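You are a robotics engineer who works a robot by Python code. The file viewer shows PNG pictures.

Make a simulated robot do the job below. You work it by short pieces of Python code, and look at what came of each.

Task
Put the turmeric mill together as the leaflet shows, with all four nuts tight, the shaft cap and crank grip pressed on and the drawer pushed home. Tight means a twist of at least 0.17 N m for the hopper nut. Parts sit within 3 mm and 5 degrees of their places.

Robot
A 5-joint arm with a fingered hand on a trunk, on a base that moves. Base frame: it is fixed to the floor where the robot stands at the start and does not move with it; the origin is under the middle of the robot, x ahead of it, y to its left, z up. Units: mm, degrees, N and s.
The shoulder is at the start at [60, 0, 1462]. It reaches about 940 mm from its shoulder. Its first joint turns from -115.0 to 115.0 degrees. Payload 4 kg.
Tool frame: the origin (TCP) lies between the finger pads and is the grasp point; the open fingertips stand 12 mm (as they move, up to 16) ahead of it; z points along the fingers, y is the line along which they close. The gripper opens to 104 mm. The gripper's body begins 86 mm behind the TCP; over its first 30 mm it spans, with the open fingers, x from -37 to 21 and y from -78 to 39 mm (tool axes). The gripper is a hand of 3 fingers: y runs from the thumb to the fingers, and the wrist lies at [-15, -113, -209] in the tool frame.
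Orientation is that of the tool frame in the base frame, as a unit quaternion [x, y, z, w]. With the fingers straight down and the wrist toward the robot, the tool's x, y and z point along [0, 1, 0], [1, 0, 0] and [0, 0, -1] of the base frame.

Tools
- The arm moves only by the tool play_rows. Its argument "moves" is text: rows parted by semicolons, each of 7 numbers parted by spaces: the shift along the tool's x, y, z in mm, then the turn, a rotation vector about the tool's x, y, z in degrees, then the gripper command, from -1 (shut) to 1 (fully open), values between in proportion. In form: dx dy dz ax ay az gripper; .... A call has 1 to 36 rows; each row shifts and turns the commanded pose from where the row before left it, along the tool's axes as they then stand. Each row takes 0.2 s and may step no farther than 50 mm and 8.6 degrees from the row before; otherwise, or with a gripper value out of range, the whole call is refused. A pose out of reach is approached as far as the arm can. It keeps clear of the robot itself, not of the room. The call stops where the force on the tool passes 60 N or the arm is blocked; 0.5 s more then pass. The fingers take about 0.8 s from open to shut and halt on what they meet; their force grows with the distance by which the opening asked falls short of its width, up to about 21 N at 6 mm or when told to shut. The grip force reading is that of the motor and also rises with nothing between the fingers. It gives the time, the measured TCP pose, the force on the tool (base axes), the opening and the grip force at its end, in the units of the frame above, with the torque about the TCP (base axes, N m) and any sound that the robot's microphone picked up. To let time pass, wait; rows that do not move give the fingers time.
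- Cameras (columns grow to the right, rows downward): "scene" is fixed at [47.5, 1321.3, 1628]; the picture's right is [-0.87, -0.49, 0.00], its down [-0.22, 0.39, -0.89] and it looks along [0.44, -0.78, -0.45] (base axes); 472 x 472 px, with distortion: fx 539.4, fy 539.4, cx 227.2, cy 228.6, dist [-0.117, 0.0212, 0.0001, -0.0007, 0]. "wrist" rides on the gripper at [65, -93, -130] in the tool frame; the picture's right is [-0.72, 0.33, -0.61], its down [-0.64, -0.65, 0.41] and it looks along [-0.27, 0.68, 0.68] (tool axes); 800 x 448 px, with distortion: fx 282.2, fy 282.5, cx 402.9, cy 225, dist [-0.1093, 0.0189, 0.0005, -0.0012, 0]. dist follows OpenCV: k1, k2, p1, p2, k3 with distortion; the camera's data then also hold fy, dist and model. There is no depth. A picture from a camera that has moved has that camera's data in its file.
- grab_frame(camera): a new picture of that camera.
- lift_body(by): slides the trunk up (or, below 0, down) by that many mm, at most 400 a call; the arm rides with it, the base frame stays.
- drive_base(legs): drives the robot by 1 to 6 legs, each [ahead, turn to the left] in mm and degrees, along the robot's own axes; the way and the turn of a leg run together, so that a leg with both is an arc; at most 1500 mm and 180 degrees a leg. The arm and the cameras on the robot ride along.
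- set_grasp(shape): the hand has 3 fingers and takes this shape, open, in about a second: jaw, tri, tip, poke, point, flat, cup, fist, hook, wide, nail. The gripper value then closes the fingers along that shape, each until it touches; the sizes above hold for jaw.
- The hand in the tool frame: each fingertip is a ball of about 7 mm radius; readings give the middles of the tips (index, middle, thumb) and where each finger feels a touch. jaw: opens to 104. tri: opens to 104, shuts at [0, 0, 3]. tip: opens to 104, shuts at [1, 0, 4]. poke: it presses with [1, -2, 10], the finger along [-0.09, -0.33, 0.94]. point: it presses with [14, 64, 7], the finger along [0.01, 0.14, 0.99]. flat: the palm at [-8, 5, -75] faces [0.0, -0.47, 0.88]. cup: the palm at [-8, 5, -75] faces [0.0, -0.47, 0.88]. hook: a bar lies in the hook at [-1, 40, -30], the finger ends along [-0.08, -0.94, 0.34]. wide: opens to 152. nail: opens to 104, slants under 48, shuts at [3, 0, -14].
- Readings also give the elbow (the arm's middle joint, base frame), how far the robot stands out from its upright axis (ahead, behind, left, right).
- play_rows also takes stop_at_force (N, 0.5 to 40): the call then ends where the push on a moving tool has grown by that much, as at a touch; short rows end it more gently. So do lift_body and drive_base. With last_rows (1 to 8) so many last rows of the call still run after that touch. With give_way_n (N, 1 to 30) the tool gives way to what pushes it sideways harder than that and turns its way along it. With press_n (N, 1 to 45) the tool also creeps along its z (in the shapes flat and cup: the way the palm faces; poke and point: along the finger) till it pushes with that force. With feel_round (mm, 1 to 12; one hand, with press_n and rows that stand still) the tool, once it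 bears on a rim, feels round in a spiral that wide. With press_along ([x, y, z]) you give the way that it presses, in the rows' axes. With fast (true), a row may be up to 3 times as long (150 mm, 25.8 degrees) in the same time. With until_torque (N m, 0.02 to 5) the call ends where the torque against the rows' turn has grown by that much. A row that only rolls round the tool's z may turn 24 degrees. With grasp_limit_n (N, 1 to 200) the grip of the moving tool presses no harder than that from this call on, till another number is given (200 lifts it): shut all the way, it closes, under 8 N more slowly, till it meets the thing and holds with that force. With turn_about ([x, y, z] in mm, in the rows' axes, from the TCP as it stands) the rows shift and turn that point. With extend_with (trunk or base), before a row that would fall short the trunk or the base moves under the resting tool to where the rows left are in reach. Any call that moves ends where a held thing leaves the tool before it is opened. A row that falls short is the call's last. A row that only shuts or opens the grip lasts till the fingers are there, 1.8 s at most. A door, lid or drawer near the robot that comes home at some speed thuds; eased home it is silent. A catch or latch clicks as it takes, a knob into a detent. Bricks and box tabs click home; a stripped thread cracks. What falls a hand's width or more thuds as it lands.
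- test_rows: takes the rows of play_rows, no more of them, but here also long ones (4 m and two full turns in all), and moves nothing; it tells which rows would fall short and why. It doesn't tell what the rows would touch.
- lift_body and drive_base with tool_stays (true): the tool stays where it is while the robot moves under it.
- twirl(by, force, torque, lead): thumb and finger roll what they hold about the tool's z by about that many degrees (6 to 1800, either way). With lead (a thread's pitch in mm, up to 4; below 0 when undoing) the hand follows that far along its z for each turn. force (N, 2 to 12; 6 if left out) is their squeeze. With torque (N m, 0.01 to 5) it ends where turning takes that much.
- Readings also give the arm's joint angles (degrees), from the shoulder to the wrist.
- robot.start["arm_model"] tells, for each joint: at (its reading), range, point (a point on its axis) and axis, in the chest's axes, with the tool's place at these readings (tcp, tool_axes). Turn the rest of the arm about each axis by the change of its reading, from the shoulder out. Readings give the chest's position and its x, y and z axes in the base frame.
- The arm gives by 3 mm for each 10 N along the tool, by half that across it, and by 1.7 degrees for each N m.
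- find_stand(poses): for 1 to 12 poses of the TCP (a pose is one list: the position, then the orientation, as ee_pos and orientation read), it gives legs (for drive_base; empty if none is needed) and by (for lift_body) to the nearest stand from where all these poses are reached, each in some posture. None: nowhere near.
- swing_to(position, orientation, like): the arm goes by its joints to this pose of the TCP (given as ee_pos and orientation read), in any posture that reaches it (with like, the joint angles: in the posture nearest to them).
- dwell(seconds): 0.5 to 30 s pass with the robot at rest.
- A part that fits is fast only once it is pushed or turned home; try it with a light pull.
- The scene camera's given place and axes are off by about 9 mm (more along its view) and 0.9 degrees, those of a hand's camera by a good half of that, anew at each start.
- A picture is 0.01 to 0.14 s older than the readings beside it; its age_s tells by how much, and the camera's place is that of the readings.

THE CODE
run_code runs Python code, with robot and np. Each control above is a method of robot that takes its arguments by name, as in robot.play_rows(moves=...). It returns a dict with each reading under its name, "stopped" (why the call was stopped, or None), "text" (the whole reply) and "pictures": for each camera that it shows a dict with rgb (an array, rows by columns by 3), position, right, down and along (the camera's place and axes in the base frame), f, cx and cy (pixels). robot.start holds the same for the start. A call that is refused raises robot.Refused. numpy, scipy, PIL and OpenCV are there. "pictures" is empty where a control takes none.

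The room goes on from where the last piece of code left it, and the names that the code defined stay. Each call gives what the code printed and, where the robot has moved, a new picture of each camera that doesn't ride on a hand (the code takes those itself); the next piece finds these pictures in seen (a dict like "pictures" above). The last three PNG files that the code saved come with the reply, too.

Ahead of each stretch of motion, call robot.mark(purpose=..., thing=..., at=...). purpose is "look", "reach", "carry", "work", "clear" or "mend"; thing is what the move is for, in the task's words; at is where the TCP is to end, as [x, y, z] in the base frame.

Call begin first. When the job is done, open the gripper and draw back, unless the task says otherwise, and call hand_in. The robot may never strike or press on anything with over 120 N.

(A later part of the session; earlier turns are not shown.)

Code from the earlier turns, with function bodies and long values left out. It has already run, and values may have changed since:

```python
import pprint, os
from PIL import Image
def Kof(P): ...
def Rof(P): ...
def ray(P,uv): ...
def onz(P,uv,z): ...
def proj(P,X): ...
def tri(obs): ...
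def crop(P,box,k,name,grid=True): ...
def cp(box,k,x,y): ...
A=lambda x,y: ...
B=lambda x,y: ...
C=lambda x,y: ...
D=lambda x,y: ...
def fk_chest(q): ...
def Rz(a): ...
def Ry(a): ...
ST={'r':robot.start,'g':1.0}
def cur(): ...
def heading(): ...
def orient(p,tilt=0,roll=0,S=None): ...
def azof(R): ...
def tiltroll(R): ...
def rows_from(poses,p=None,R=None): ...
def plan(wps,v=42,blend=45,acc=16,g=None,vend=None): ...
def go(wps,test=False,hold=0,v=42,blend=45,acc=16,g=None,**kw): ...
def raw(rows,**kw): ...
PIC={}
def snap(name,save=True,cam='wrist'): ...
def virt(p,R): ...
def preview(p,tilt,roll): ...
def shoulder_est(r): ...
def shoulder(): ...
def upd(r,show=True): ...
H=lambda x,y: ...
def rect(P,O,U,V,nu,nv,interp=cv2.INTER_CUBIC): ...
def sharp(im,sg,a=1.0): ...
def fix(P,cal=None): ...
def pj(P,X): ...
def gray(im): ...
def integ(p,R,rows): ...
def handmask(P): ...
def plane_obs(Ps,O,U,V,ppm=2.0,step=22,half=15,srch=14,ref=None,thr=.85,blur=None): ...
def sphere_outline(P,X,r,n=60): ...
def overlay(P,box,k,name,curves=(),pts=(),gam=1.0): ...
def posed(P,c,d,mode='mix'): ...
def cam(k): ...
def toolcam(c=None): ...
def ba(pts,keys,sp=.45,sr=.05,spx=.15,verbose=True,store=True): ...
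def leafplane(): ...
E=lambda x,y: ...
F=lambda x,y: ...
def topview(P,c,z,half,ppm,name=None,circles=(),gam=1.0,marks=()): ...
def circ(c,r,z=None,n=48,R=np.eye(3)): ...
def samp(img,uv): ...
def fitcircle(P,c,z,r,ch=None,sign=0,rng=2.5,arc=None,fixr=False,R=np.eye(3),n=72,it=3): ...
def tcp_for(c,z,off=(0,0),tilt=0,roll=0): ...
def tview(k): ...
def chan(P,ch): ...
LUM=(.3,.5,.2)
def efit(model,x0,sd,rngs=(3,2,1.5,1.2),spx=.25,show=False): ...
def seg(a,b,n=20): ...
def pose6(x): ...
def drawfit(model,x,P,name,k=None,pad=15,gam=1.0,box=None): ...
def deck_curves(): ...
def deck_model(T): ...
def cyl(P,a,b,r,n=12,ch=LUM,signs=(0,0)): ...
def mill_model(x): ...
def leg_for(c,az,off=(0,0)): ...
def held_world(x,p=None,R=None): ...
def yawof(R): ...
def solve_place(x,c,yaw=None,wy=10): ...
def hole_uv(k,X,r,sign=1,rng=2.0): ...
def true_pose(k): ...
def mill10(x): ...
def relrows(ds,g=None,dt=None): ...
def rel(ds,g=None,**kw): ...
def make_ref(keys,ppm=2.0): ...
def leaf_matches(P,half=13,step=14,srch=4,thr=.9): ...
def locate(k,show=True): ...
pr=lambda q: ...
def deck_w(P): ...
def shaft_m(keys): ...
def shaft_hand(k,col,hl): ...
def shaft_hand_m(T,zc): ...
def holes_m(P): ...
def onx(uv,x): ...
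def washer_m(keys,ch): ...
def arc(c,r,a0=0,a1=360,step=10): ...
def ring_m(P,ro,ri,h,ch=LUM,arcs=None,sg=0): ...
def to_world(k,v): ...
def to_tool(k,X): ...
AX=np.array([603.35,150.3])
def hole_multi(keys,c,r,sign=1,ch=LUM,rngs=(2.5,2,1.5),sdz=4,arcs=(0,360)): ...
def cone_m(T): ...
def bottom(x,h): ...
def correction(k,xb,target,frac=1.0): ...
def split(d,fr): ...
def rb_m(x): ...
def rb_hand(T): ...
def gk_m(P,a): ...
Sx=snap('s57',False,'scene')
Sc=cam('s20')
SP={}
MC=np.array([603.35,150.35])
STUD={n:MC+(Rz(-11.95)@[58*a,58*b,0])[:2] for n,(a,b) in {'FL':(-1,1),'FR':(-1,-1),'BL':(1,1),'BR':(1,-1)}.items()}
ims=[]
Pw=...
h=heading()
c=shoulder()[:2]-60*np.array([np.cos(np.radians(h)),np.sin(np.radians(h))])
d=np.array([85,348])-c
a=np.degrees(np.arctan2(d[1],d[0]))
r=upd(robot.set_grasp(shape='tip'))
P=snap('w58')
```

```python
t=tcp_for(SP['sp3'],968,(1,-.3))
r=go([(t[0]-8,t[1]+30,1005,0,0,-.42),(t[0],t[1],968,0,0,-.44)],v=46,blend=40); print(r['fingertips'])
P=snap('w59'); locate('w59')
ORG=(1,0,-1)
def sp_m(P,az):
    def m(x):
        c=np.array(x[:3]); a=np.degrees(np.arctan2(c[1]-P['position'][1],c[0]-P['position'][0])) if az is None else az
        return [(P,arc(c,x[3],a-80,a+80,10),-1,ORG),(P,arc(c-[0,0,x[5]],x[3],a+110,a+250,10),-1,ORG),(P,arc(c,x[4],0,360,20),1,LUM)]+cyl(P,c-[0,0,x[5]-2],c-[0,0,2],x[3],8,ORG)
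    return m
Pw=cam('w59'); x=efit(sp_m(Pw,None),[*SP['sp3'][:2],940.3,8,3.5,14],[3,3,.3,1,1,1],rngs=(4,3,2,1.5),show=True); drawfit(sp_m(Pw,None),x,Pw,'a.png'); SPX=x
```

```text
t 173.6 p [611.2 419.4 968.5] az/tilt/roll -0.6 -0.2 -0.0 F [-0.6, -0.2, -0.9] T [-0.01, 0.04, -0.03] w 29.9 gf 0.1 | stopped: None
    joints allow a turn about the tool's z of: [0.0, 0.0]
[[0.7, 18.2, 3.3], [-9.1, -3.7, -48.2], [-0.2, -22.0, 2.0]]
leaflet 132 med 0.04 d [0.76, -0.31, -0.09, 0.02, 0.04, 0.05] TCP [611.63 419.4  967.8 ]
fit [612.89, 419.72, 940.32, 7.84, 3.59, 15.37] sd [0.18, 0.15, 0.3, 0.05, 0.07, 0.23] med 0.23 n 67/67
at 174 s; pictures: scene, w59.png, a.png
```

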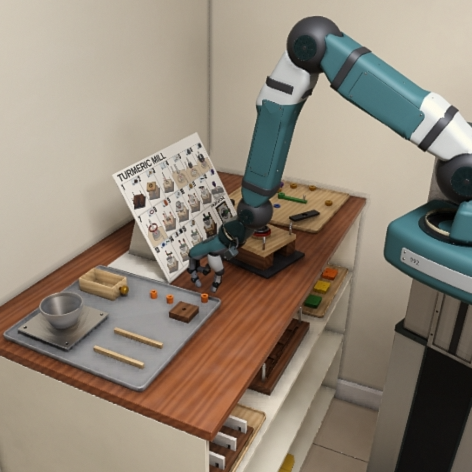

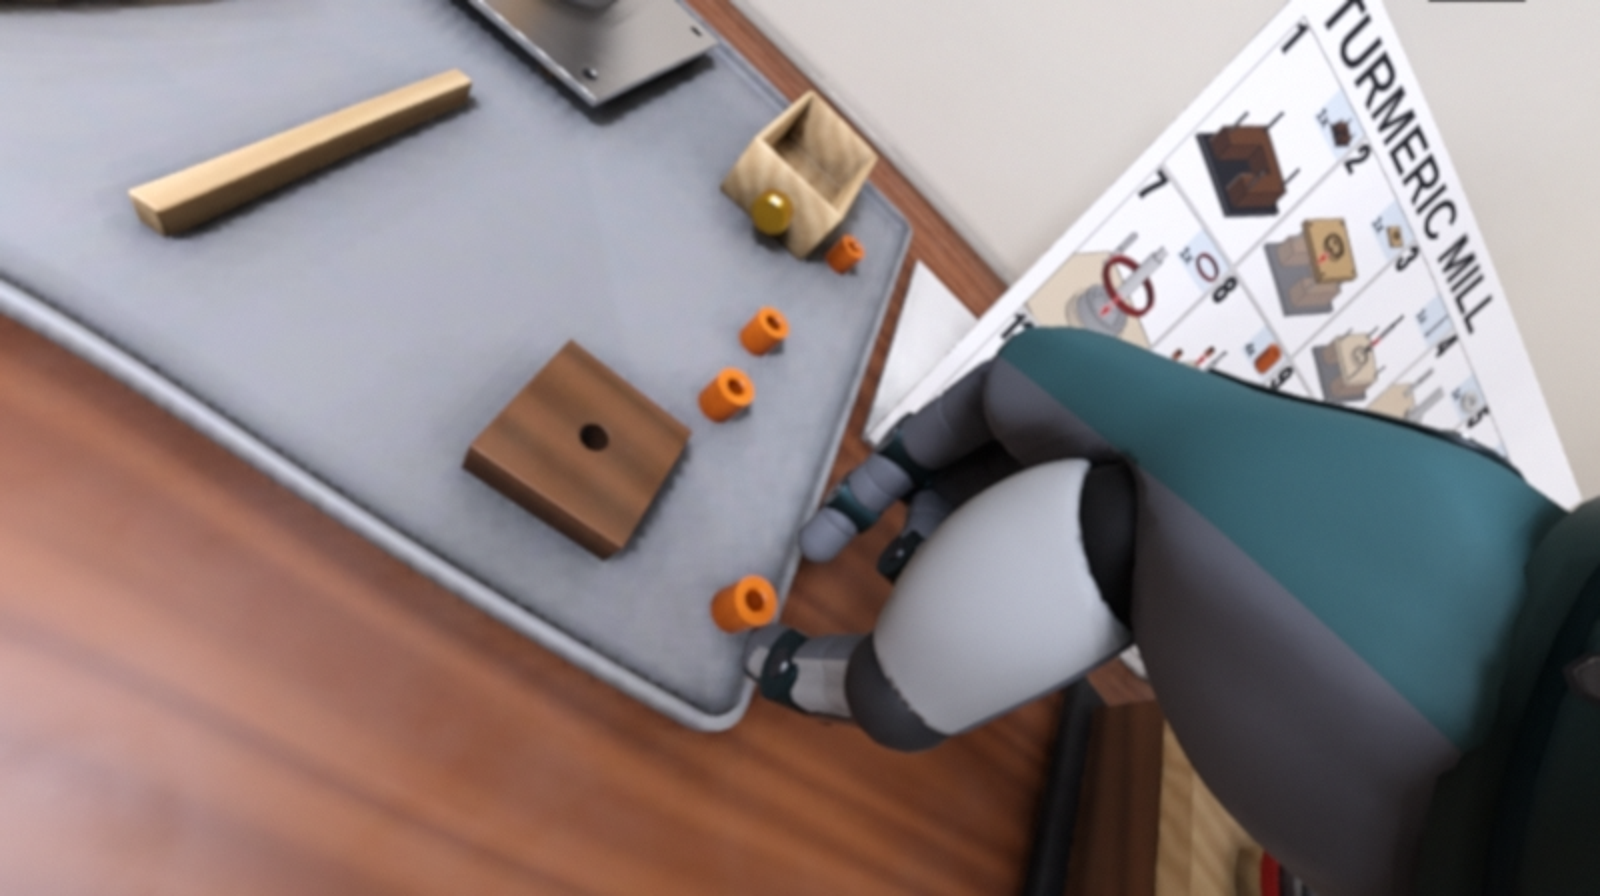

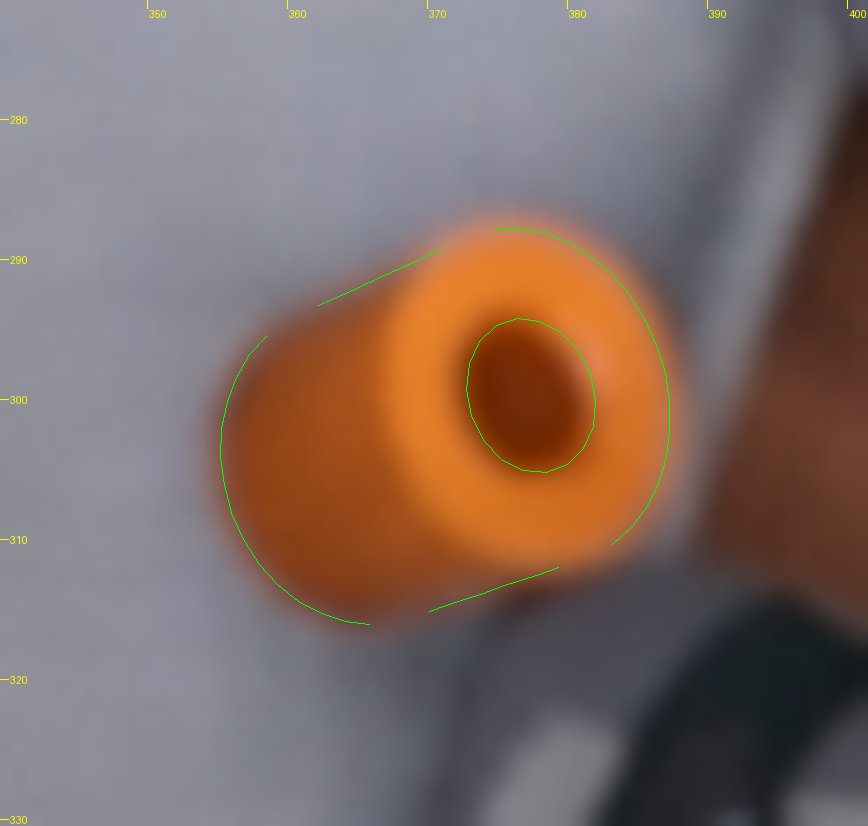

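```python
lib12=r'''
def descend_to(k,c,z,off,g=None):
    p,R=true_pose(k); t0,r0=tiltroll(R); t=tcp_for(c,z,off); d=t-p; H_=-d[2]
    fr=np.array([.16,.3,.28,.17,.09]) if H_<45 else np.array([.08,.17,.22,.22,.16,.1,.05]); lat=np.zeros(len(fr)); lat[:2]=.5
    return rel([(d[0]*l,d[1]*l,d[2]*f,-t0*l,-r0*l) for f,l in zip(fr,lat)],g=g)
def sp_hand(T):
    def m(x):
        t,R=pose6([*x[:5],0]); f=lambda X:X@R.T+t; ax=R[:,2]
        return [(T,f(arc((0,0,0),7.9,-90,60,10)),-1,ORG),(T,f(arc((0,0,-15.4),7.9,70,130,8)),-1,ORG),(T,f(arc((0,0,0),3.6,-100,120,15)),1,LUM)]+cyl(T,t-ax*13,t-ax*2,7.9,8,ORG)[1:]
    return m
'''
exec(lib12); open('lib12.py','w').write(lib12)
r=descend_to('w59',(612.3,420.15),939.8,(.5,-.6))
r=raw([[0,0,0,0,0,0,-1]]*2,grasp_limit_n=7); print(r['fingertips'])
robot.mark(purpose='carry',thing='orange spacer',at=[535,106,1000])
r=rel([(0,0,3),(0,0,8),(0,0,12),(0,0,12),(0,0,7)]); print(r['fingertips'])
P=snap('w60',False); T=tview('w60'); SHd=efit(sp_hand(T),[-.5,.5,1.6,0,0],[3,3,.7,4,3],rngs=(3,2,1.5),show=True); drawfit(sp_hand(T),SHd,T,'a.png',pad=25)
```

```text
t 175.1 p [613.1 418.7 940.3] az/tilt/roll -0.5 -0.2 0.1 F [0.2, 0.3, -0.1] T [0.02, 0.05, 0.0] w 29.2 gf 0.1 | stopped: None
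    joints allow a turn about the tool's z of: [0.0, 0.0]
t 176.8 p [613.2 418.6 940.4] az/tilt/roll -0.6 -0.2 -0.0 F [0.4, 0.1, -1.0] T [0.02, 0.01, -0.02] w 11.5 gf 7.1 | stopped: None
    mean force: [0.05, -0.04, -0.15]
    touch: [[0.5, 6.3, 3.4], -, [0.5, -7.9, 3.0]]
    joints allow a turn about the tool's z of: [0.0, 0.0]
[[1.3, 11.6, 3.8], [-9.2, -3.1, -53.2], [-0.3, -14.1, 2.8]]
t 178.2 p [611.7 419.4 982.9] az/tilt/roll -0.6 -0.2 -0.0 F [-0.1, 0.0, 0.0] T [-0.01, 0.01, 0.01] w 11.5 gf 6.9 | stopped: None
    touch: [[0.0, 7.7, 3.6], -, [0.9, -7.6, 3.5]]
    joints allow a turn about the tool's z of: [0.0, 0.0]
[[1.3, 11.6, 3.8], [-7.9, -2.4, -59.6], [-0.3, -14.1, 2.8]]
fit [-2.41, 1.51, 3.0, -0.81, 1.12] sd [0.39, 0.27, 0.5, 0.44, 0.86] med 0.21 n 47/47
at 178 s; pictures: scene, a.png
```

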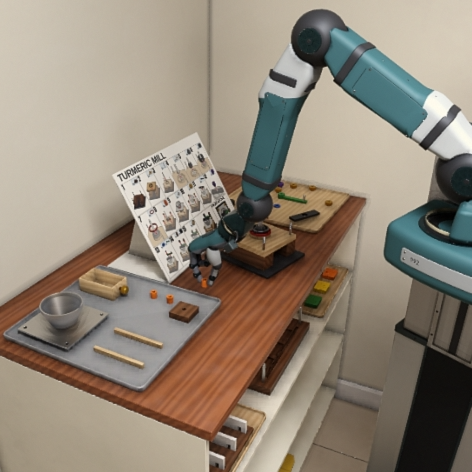

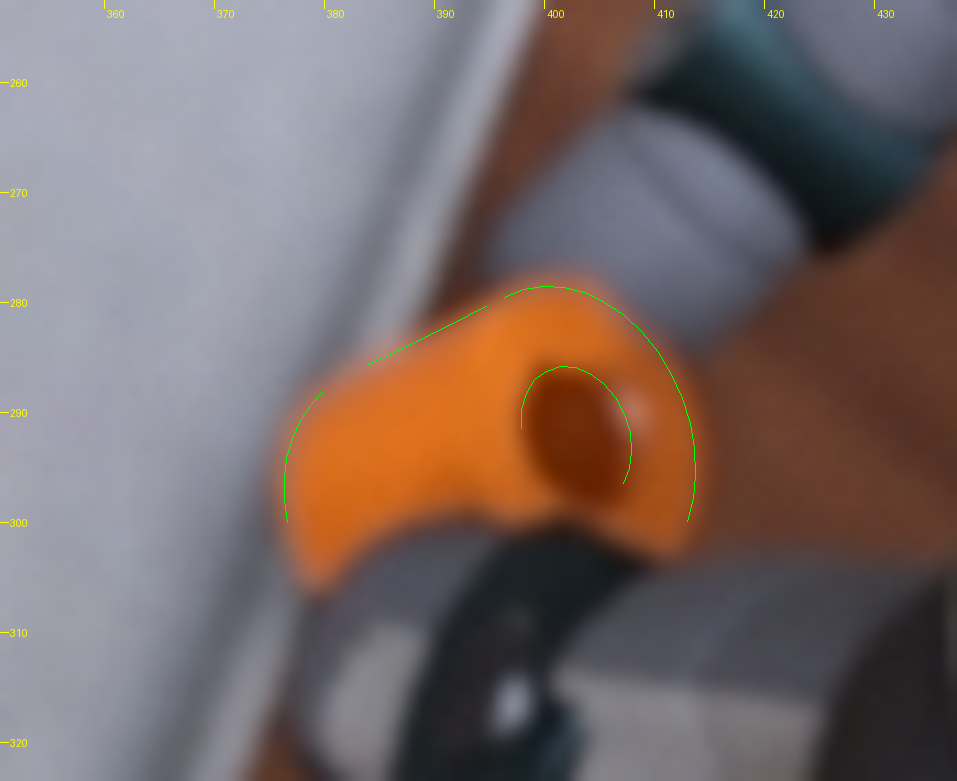

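```python
MC=np.array([603.25,150.8]); STUD={n:MC+(Rz(-11.92)@[58*a,58*b,0])[:2] for n,(a,b) in {'FL':(-1,1),'FR':(-1,-1),'BL':(1,1),'BR':(1,-1)}.items()}
SHd=efit(sp_hand(T),[-1.2,.6,1.4,0,0],[3,3,.1,3,2],rngs=(2,1.5),show=True)
b=bottom(SHd,15.4); v,e=solve_place([*b,SHd[3]*.7,SHd[4]*.7,0],np.array([*STUD['BR'],1027.5])); print(v)
robot.mark(purpose='carry',thing='orange spacer',at=[v[0],v[1],1002])
r=go([(625,330,1120),(v[0],v[1]+25,1128,v[3],v[4]),(v[0],v[1],1075,v[3],v[4]),v],v=44,acc=12,blend=35,hold=1); print(r['joint angles'])
def stud_check(k,n,hand,name='a.png',h=15.4,zdeck=986.6):
    Pw=cam(k); T=tview(k); c=pj(Pw,np.array([*STUD[n],1015]))
    overlay(PIC[k],(c[0]-40,c[1]-45,c[0]+65,c[1]+35),11,name,[pj(T,X) for _,X,_,_ in hand]+[(pj(Pw,circ(STUD[n],3,1021.5)),1),(pj(Pw,circ(STUD[n],3.5,zdeck)),1)]+[(pj(Pw,X),1) for _,X,_,_ in cyl(Pw,[*STUD[n],zdeck+3],[*STUD[n],1021],3)])
P=snap('w61'); locate('w61'); T=tview('w61'); SHd=efit(sp_hand(T),SHd,[3,3,.1,3,2],rngs=(2,1.5),show=True)
print(to_world('w61',bottom(SHd,15.4)),STUD['BR']); stud_check('w61','BR',sp_hand(T)(SHd))
```

```text
fit [-1.3, 0.75, 1.44, -0.22, 1.73] sd [0.12, 0.08, 0.1, 0.4, 0.85] med 0.22 n 47/47
[ 648.86   80.67 1041.49    1.21    0.24]
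t 181.6 p [ 652.2   78.9 1041.6] az/tilt/roll -32.2 1.5 -0.1 F [0.3, -0.8, -0.2] T [0.02, -0.05, -0.01] w 12.5 gf 7.1 | stopped: None
    touch: [[0.7, 5.5, 4.4], -, [1.9, -8.1, 3.3]]
    joints allow a turn about the tool's z of: [0.0, 0.0]
[104.7, 52.4, 0.0, 93.5, 0.0, -4.4, -0.1]
leaflet 186 med 0.04 d [-0.86, 0.55, 0.08, -0.0, 0.03, -0.08] TCP [ 650.43   79.85 1041.64]
fit [-1.32, 1.4, 1.46, 0.21, 0.75] sd [0.12, 0.08, 0.1, 0.41, 0.85] med 0.23 n 46/47
[ 650.22   81.71 1027.67] [648.02  82.07]
at 182 s; pictures: scene, w61.png, a.png
```

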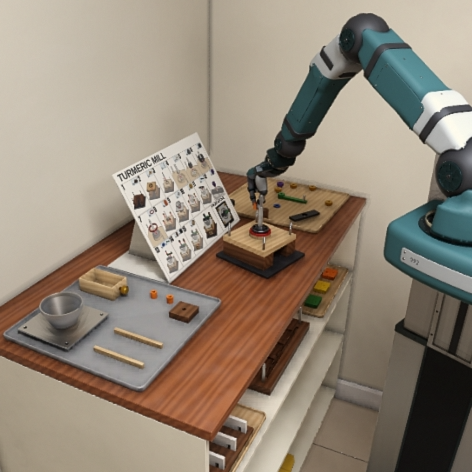

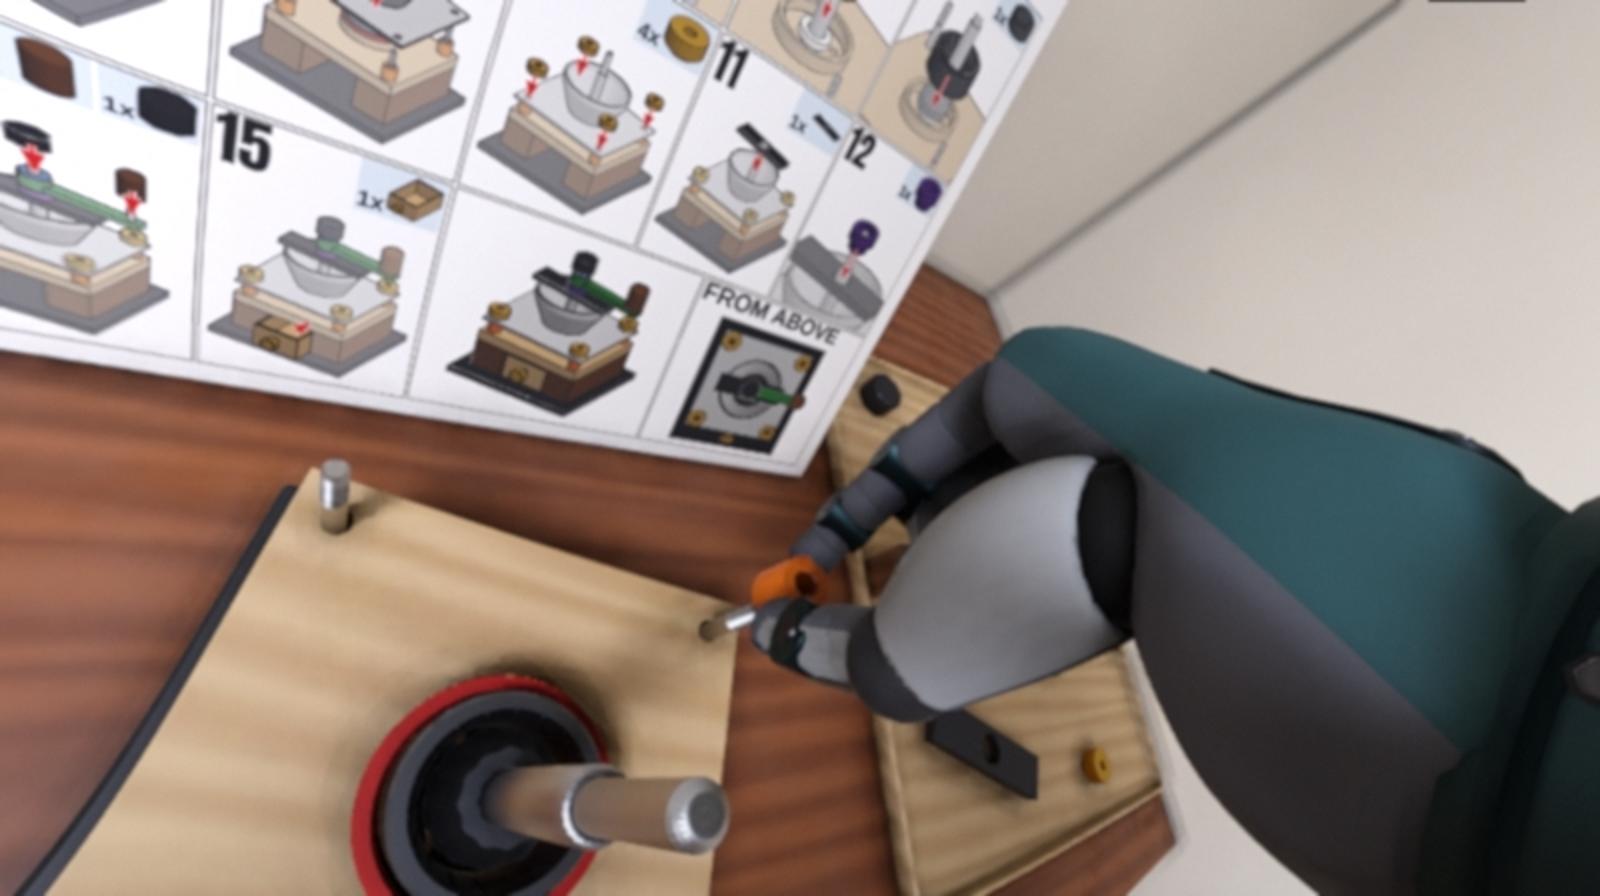

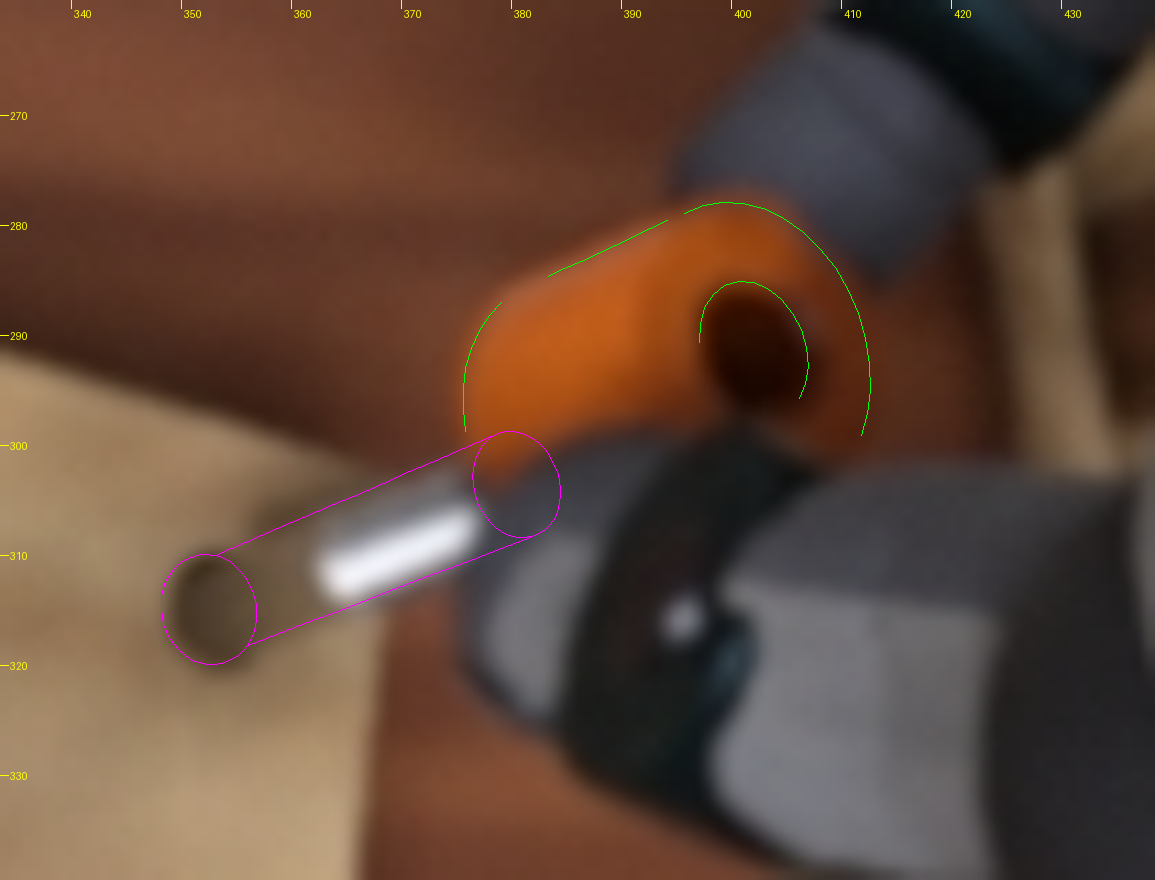

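```python
def put_spacer(k,n,tilt=True):
    xb=np.array([*bottom(SHd,15.4),SHd[3]*.7,SHd[4]*.7]); zb=to_world(k,xb)[2]
    d=correction(k,xb,[*STUD[n],1024]); print('corr',d)
    r=rel(split(d,(.6,.4))+[(0,0,-1.5)]*3+[(0,0,-3)]+[(0,0,-5)]*5+[(0,0,-2)]*4,stop_at_force=2.5)
    print('bottom z',cur()[0][2]+xb[2]); return r
r=put_spacer('w61','BR')
P=snap('w62',False); crop(P,(340,250,450,340),10,'a.png')
```

```text
corr [-1.98  0.28 -3.69 -0.93 -0.29]
t 185.3 p [ 649.7   81.8 1000.5] az/tilt/roll -32.2 0.7 0.0 F [-0.3, 0.4, 1.9] T [0.03, 0.0, -0.02] w 11.6 gf 7.0 | stopped: stopped in row 15: the force on the tool changed by as much as was asked; the commanded pose now lies on the row's line, as far along as the tool got
    touch: [[0.6, 7.8, 3.4], -, [0.5, -8.8, 3.4]]
    joints allow a turn about the tool's z of: [0.0, 0.0]
    stopped in row 15: the force on the tool changed by as much as was asked; the commanded pose now lies on the row's line, as far along as the tool got
bottom z 986.5610030021696
at 185 s; pictures: scene, a.png
```

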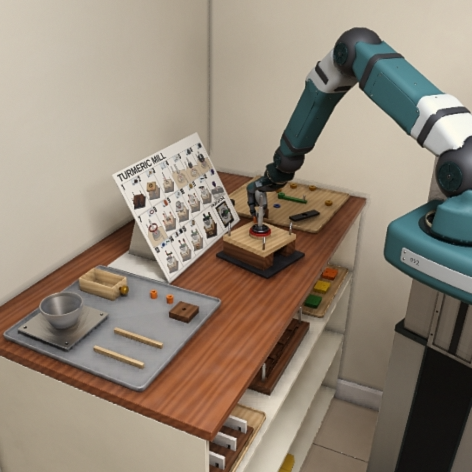

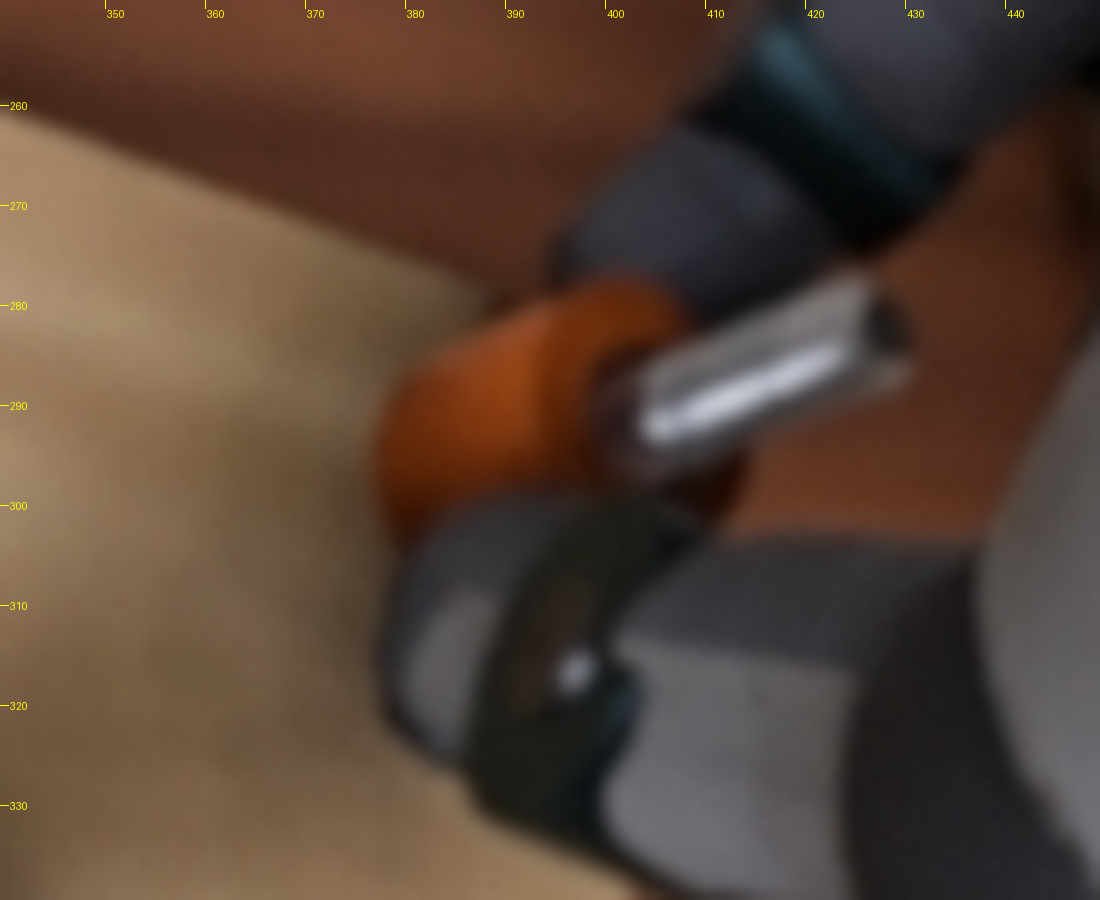

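```python
def leave_and_reach(c,thing='orange spacer',zup=1126,g=-.54,via=None,z=968):
    robot.mark(purpose='clear',thing=thing,at=[*cur()[0][:2],1040])
    r=rel([(0,0,0,0,0,g),(0,0,.5,0,0,g)])
    p,_=cur(); t=tcp_for(c,z,(.5,-.6))
    robot.mark(purpose='reach',thing=thing,at=[t[0],t[1],940])
    w=[(p[0],p[1],p[2]+45),(p[0],p[1]+4,zup)]+(via or [])+[(t[0]-3,t[1]-12,1030),(t[0],t[1],z)]
    return go(w,v=46,acc=13,blend=35)
def find_spacer(k,c):
    locate(k); Pw=cam(k); x=efit(sp_m(Pw,None),[c[0],c[1],941.4,7.85,3.6,15.4],[3,3,.05,.1,.1,.1],rngs=(4,3,2,1.5),show=True); return x
r=leave_and_reach(SP['sp2'],via=[(660,300,1122)])
P=snap('w63'); x=find_spacer('w63',SP['sp2']); SP['sp2']=x[:3]
topview(cam('w63'),(670,475),941.4,60,8,'a.png',[(x[0],x[1],8)])
```

```text
t 186.8 p [ 649.7   81.8 1000.1] az/tilt/roll -32.2 0.7 0.0 F [-0.4, 0.5, 1.2] T [-0.02, 0.04, 0.0] w 25.2 gf 0.0 | stopped: None
    joints allow a turn about the tool's z of: [0.0, 0.0]
t 190.6 p [679.4 464.8 969.4] az/tilt/roll 4.0 -0.3 0.0 F [-0.5, 0.3, -0.9] T [0.03, 0.0, 0.04] w 25.2 gf 0.1 | stopped: None
    joints allow a turn about the tool's z of: [0.0, 0.0]
leaflet 54 med 0.07 d [0.29, -0.5, -0.14, 0.04, 0.04, 0.01] TCP [679.41 464.41 968.35]
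fit [679.77, 464.94, 941.4, 7.71, 3.63, 15.43] sd [0.06, 0.05, 0.05, 0.04, 0.06, 0.09] med 0.29 n 67/67
at 191 s; pictures: scene, w63.png, a.png
```

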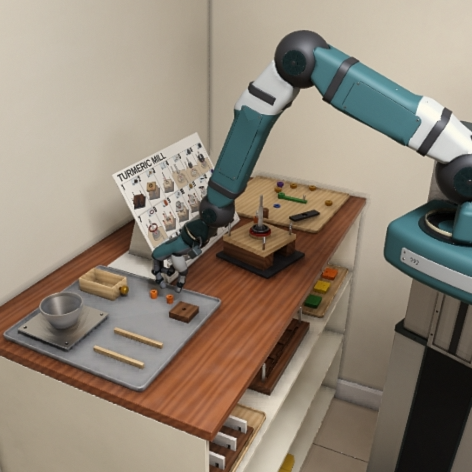

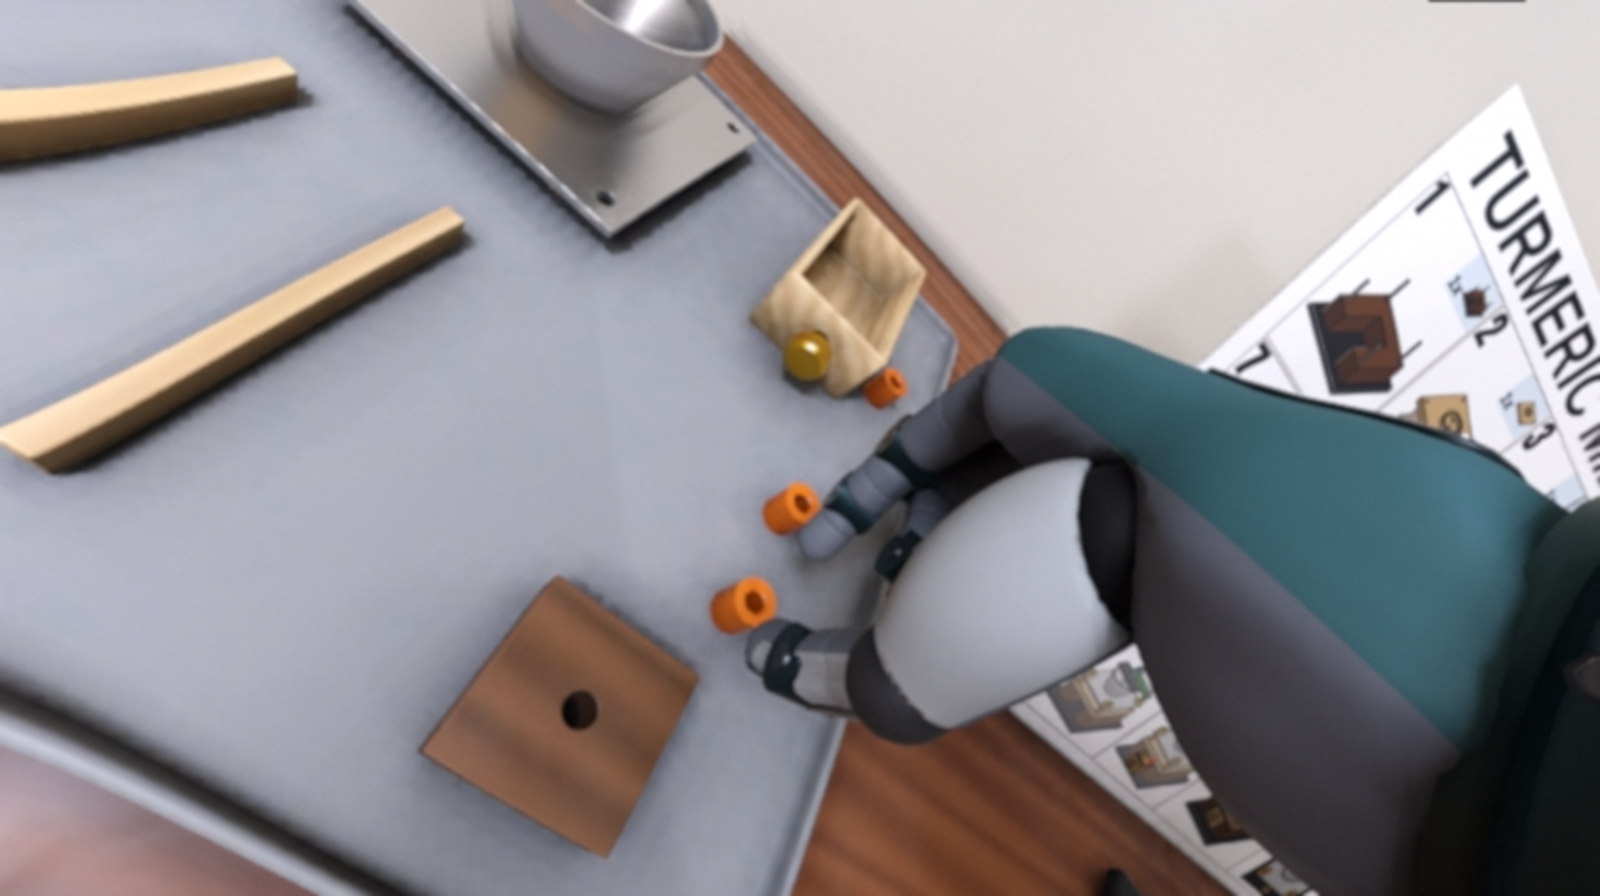

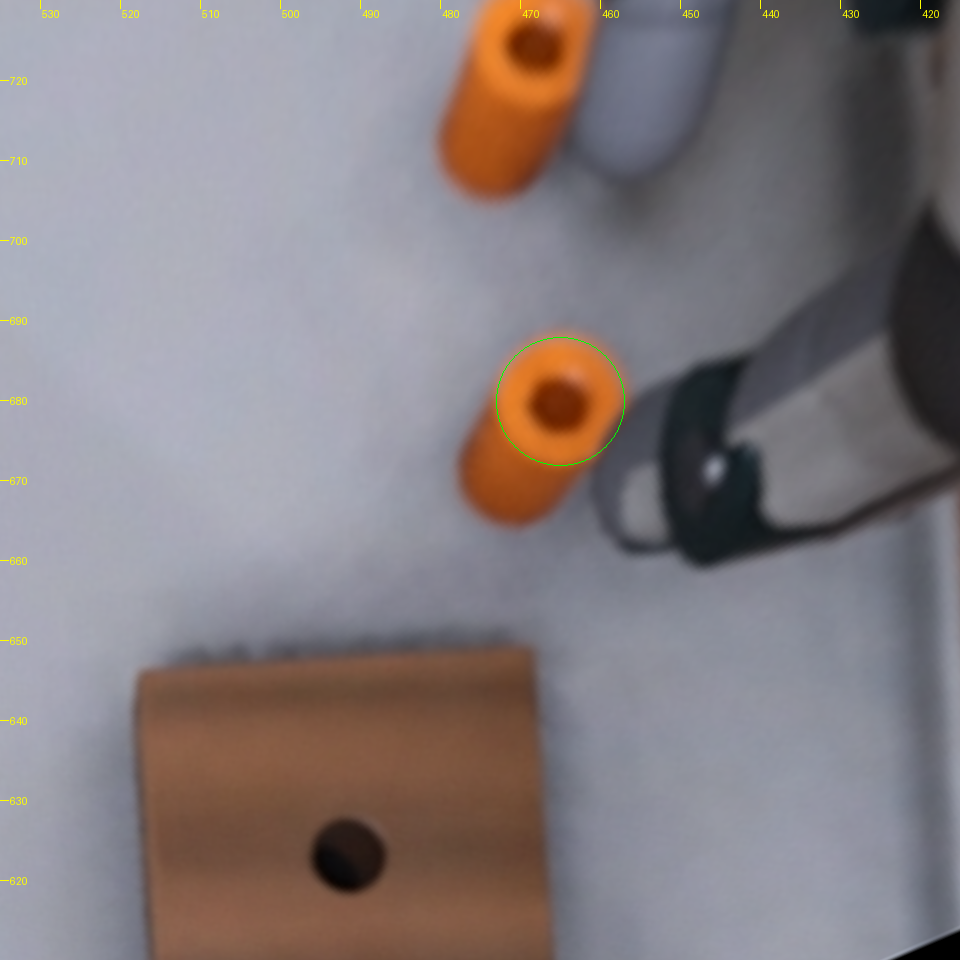

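```python
import inspect
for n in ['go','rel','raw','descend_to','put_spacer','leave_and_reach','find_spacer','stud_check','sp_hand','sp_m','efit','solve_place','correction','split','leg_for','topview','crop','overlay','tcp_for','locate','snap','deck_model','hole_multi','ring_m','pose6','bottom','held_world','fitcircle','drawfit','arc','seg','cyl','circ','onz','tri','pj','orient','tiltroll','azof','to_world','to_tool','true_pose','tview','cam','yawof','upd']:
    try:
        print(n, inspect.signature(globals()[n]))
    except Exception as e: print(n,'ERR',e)
print(cur(), ST.keys(), SP, STUD)
snap('w63b')
```

```text
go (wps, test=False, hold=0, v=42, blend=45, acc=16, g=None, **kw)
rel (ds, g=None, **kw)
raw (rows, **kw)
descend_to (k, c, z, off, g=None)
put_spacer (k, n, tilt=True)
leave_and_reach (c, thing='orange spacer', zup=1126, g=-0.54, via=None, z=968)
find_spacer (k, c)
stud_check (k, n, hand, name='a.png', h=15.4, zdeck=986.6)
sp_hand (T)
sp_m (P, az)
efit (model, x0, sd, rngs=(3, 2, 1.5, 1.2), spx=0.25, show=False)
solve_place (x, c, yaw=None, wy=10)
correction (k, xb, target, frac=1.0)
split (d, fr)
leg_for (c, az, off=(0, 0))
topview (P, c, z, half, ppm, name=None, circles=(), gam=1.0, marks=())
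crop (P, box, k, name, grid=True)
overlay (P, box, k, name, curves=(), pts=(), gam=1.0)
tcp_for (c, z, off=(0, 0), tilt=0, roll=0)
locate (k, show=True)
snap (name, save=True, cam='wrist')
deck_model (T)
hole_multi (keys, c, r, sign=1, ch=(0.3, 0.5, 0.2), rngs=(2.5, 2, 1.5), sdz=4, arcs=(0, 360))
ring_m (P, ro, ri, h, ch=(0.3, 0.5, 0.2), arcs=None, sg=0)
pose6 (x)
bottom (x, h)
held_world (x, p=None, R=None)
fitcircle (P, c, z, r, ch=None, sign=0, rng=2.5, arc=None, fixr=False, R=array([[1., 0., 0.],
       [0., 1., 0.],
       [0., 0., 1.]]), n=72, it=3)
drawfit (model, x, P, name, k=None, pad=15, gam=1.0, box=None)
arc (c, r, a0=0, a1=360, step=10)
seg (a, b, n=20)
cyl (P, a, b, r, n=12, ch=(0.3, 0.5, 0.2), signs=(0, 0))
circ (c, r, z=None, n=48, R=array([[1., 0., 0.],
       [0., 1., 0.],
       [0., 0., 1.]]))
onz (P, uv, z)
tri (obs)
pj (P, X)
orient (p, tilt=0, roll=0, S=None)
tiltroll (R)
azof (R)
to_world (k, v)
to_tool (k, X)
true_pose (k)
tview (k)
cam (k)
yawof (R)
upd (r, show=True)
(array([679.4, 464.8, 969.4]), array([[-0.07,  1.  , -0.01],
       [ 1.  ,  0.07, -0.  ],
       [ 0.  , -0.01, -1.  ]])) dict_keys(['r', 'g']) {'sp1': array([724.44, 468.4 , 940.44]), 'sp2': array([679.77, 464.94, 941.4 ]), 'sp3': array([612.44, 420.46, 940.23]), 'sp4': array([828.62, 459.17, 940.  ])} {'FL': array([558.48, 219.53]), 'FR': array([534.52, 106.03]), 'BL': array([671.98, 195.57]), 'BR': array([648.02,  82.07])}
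at 191 s; pictures: w63b.png
```

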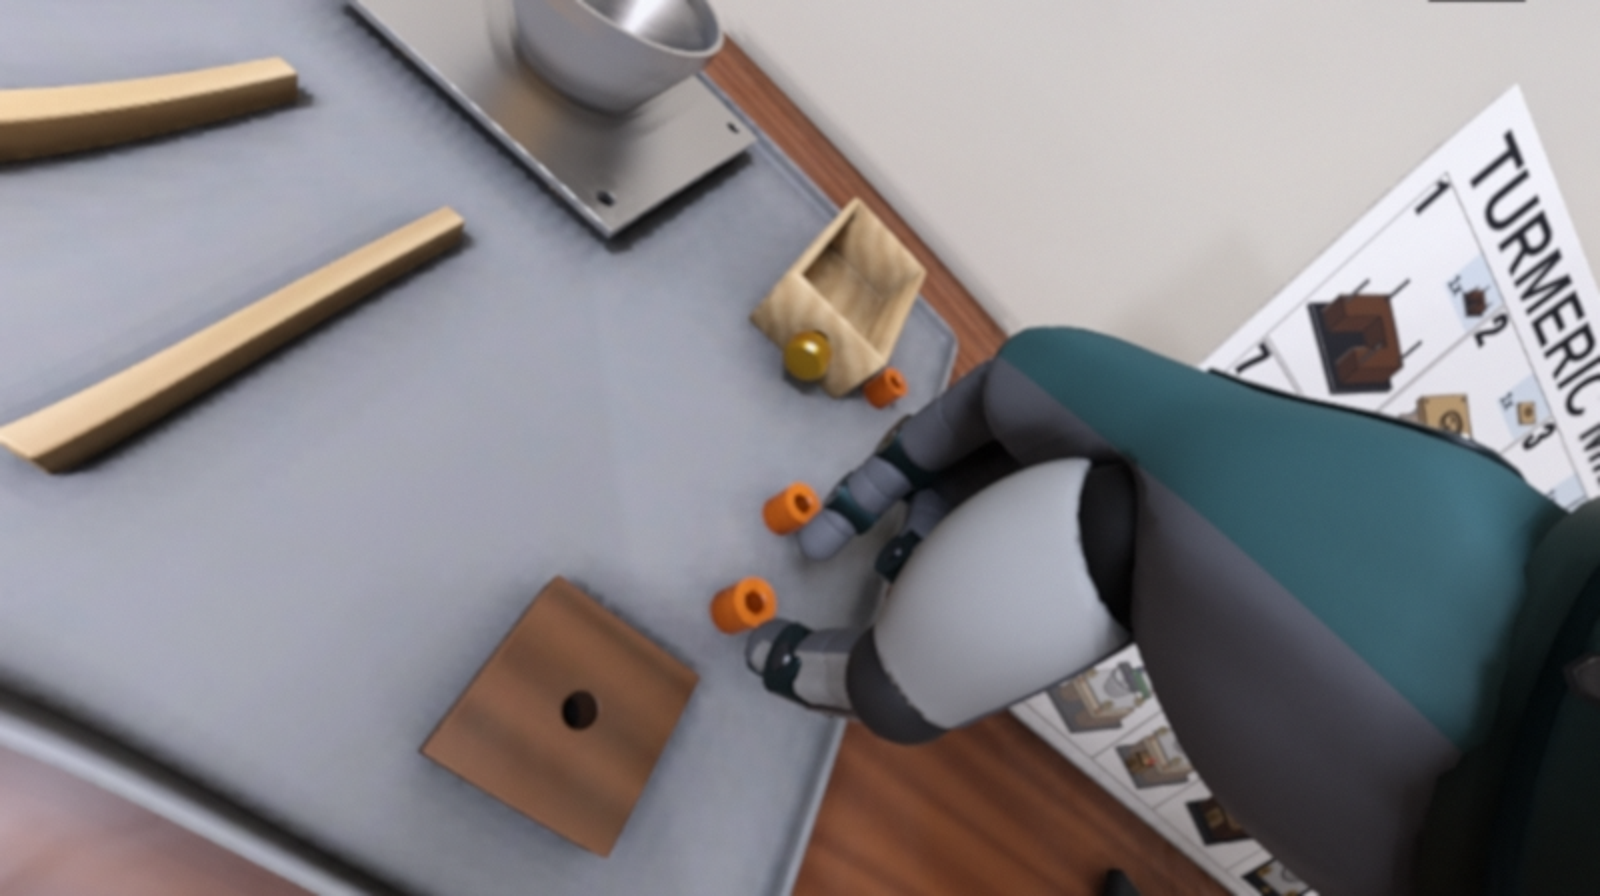

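```python
import dis
locate('w63b'); Pw=cam('w63b'); T=tview('w63b')
for uv in [(695,680),(560,577),(420,750),(608,855)]: print(onz(Pw,H(*uv),941))
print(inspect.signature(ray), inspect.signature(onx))
def ony(P,uv,y):
    d=ray(P,uv); d=np.array(d).reshape(-1)[-3:]; o=P['position']; return o+d*(y-o[1])/d[1]
for uv in [(770,650),(748,665),(780,695),(800,708),(850,718),(870,733),(905,743),(940,730),(900,680),(820,630),(870,625)]: print(uv,ony(T,H(*uv),0))
crop(PIC['w63b'],(340,260,520,400),6,'a.png')
```

```text
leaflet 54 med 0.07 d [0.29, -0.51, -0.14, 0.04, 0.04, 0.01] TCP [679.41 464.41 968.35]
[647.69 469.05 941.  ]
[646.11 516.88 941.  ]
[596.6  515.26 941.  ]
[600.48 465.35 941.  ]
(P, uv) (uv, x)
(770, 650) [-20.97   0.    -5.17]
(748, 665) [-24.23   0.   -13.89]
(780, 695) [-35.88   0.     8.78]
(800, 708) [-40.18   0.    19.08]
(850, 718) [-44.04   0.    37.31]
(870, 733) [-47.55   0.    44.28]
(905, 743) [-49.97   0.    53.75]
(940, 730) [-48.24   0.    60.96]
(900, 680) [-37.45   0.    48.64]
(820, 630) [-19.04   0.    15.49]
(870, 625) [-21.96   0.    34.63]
at 191 s; pictures: a.png
```

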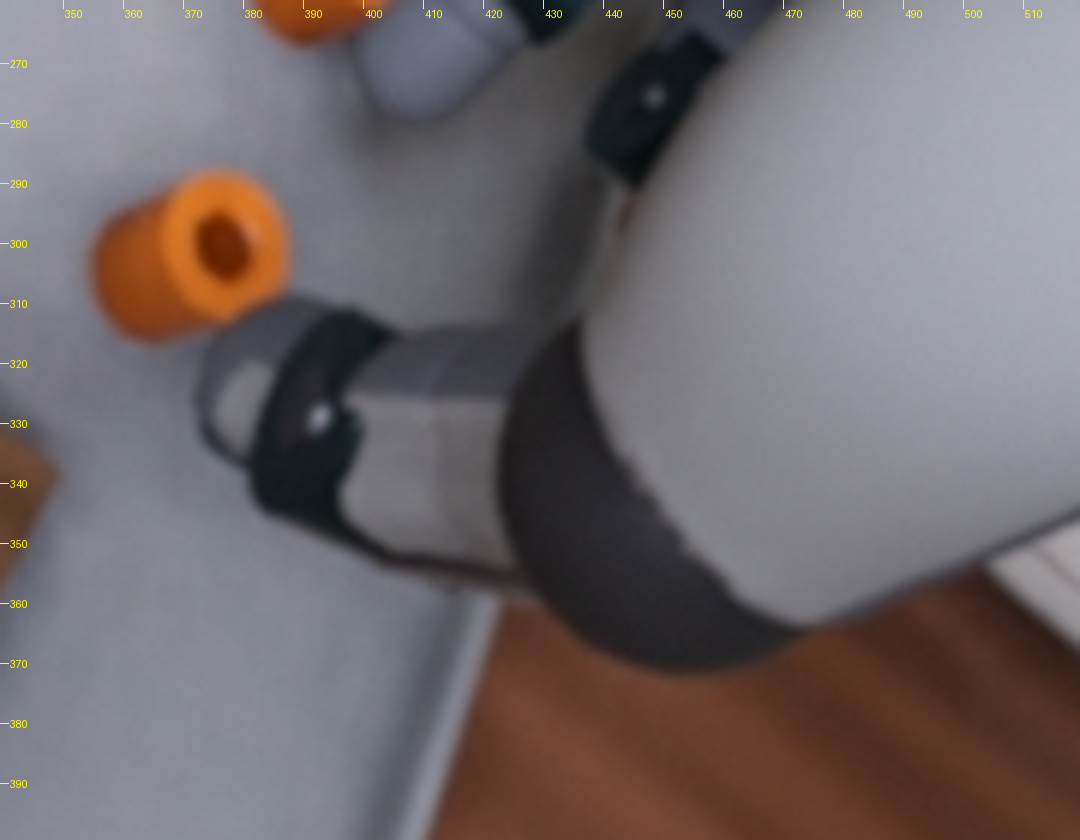

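```python
robot.mark(purpose='reach',thing='orange spacer',at=[679.8,464.9,940.5])
r=descend_to('w63b',SP['sp2'],940.6,(.5,-2.6))
print(r['stopped'],r['wrist_force'])
if not r['stopped'] and abs(r['wrist_force'][2])<3:
    r=raw([[0,-1,0,0,0,0,-.66],[0,-1,0,0,0,0,-1],[0,0,0,0,0,0,-1]],grasp_limit_n=7)
    snap('w64')
```

```text
t 191.8 p [683.8 464.7 940. ] az/tilt/roll 4.1 0.3 -0.0 F [-0.3, -0.5, 0.9] T [0.0, -0.01, -0.03] w 25.2 gf 0.0 | stopped: None
    joints allow a turn about the tool's z of: [0.0, 0.0]
None [-0.3, -0.5, 0.9]
t 193.4 p [681.3 463.8 940.9] az/tilt/roll 4.0 0.4 -0.2 F [-0.8, -0.5, 1.1] T [0.01, 0.0, 0.03] w 17.9 gf 3.2 | stopped: None
    touch: [[2.1, 7.6, 4.3], -, [1.7, -9.4, 2.0]]
    joints allow a turn about the tool's z of: [0.0, 0.0]
at 193 s; pictures: scene, w64.png
```

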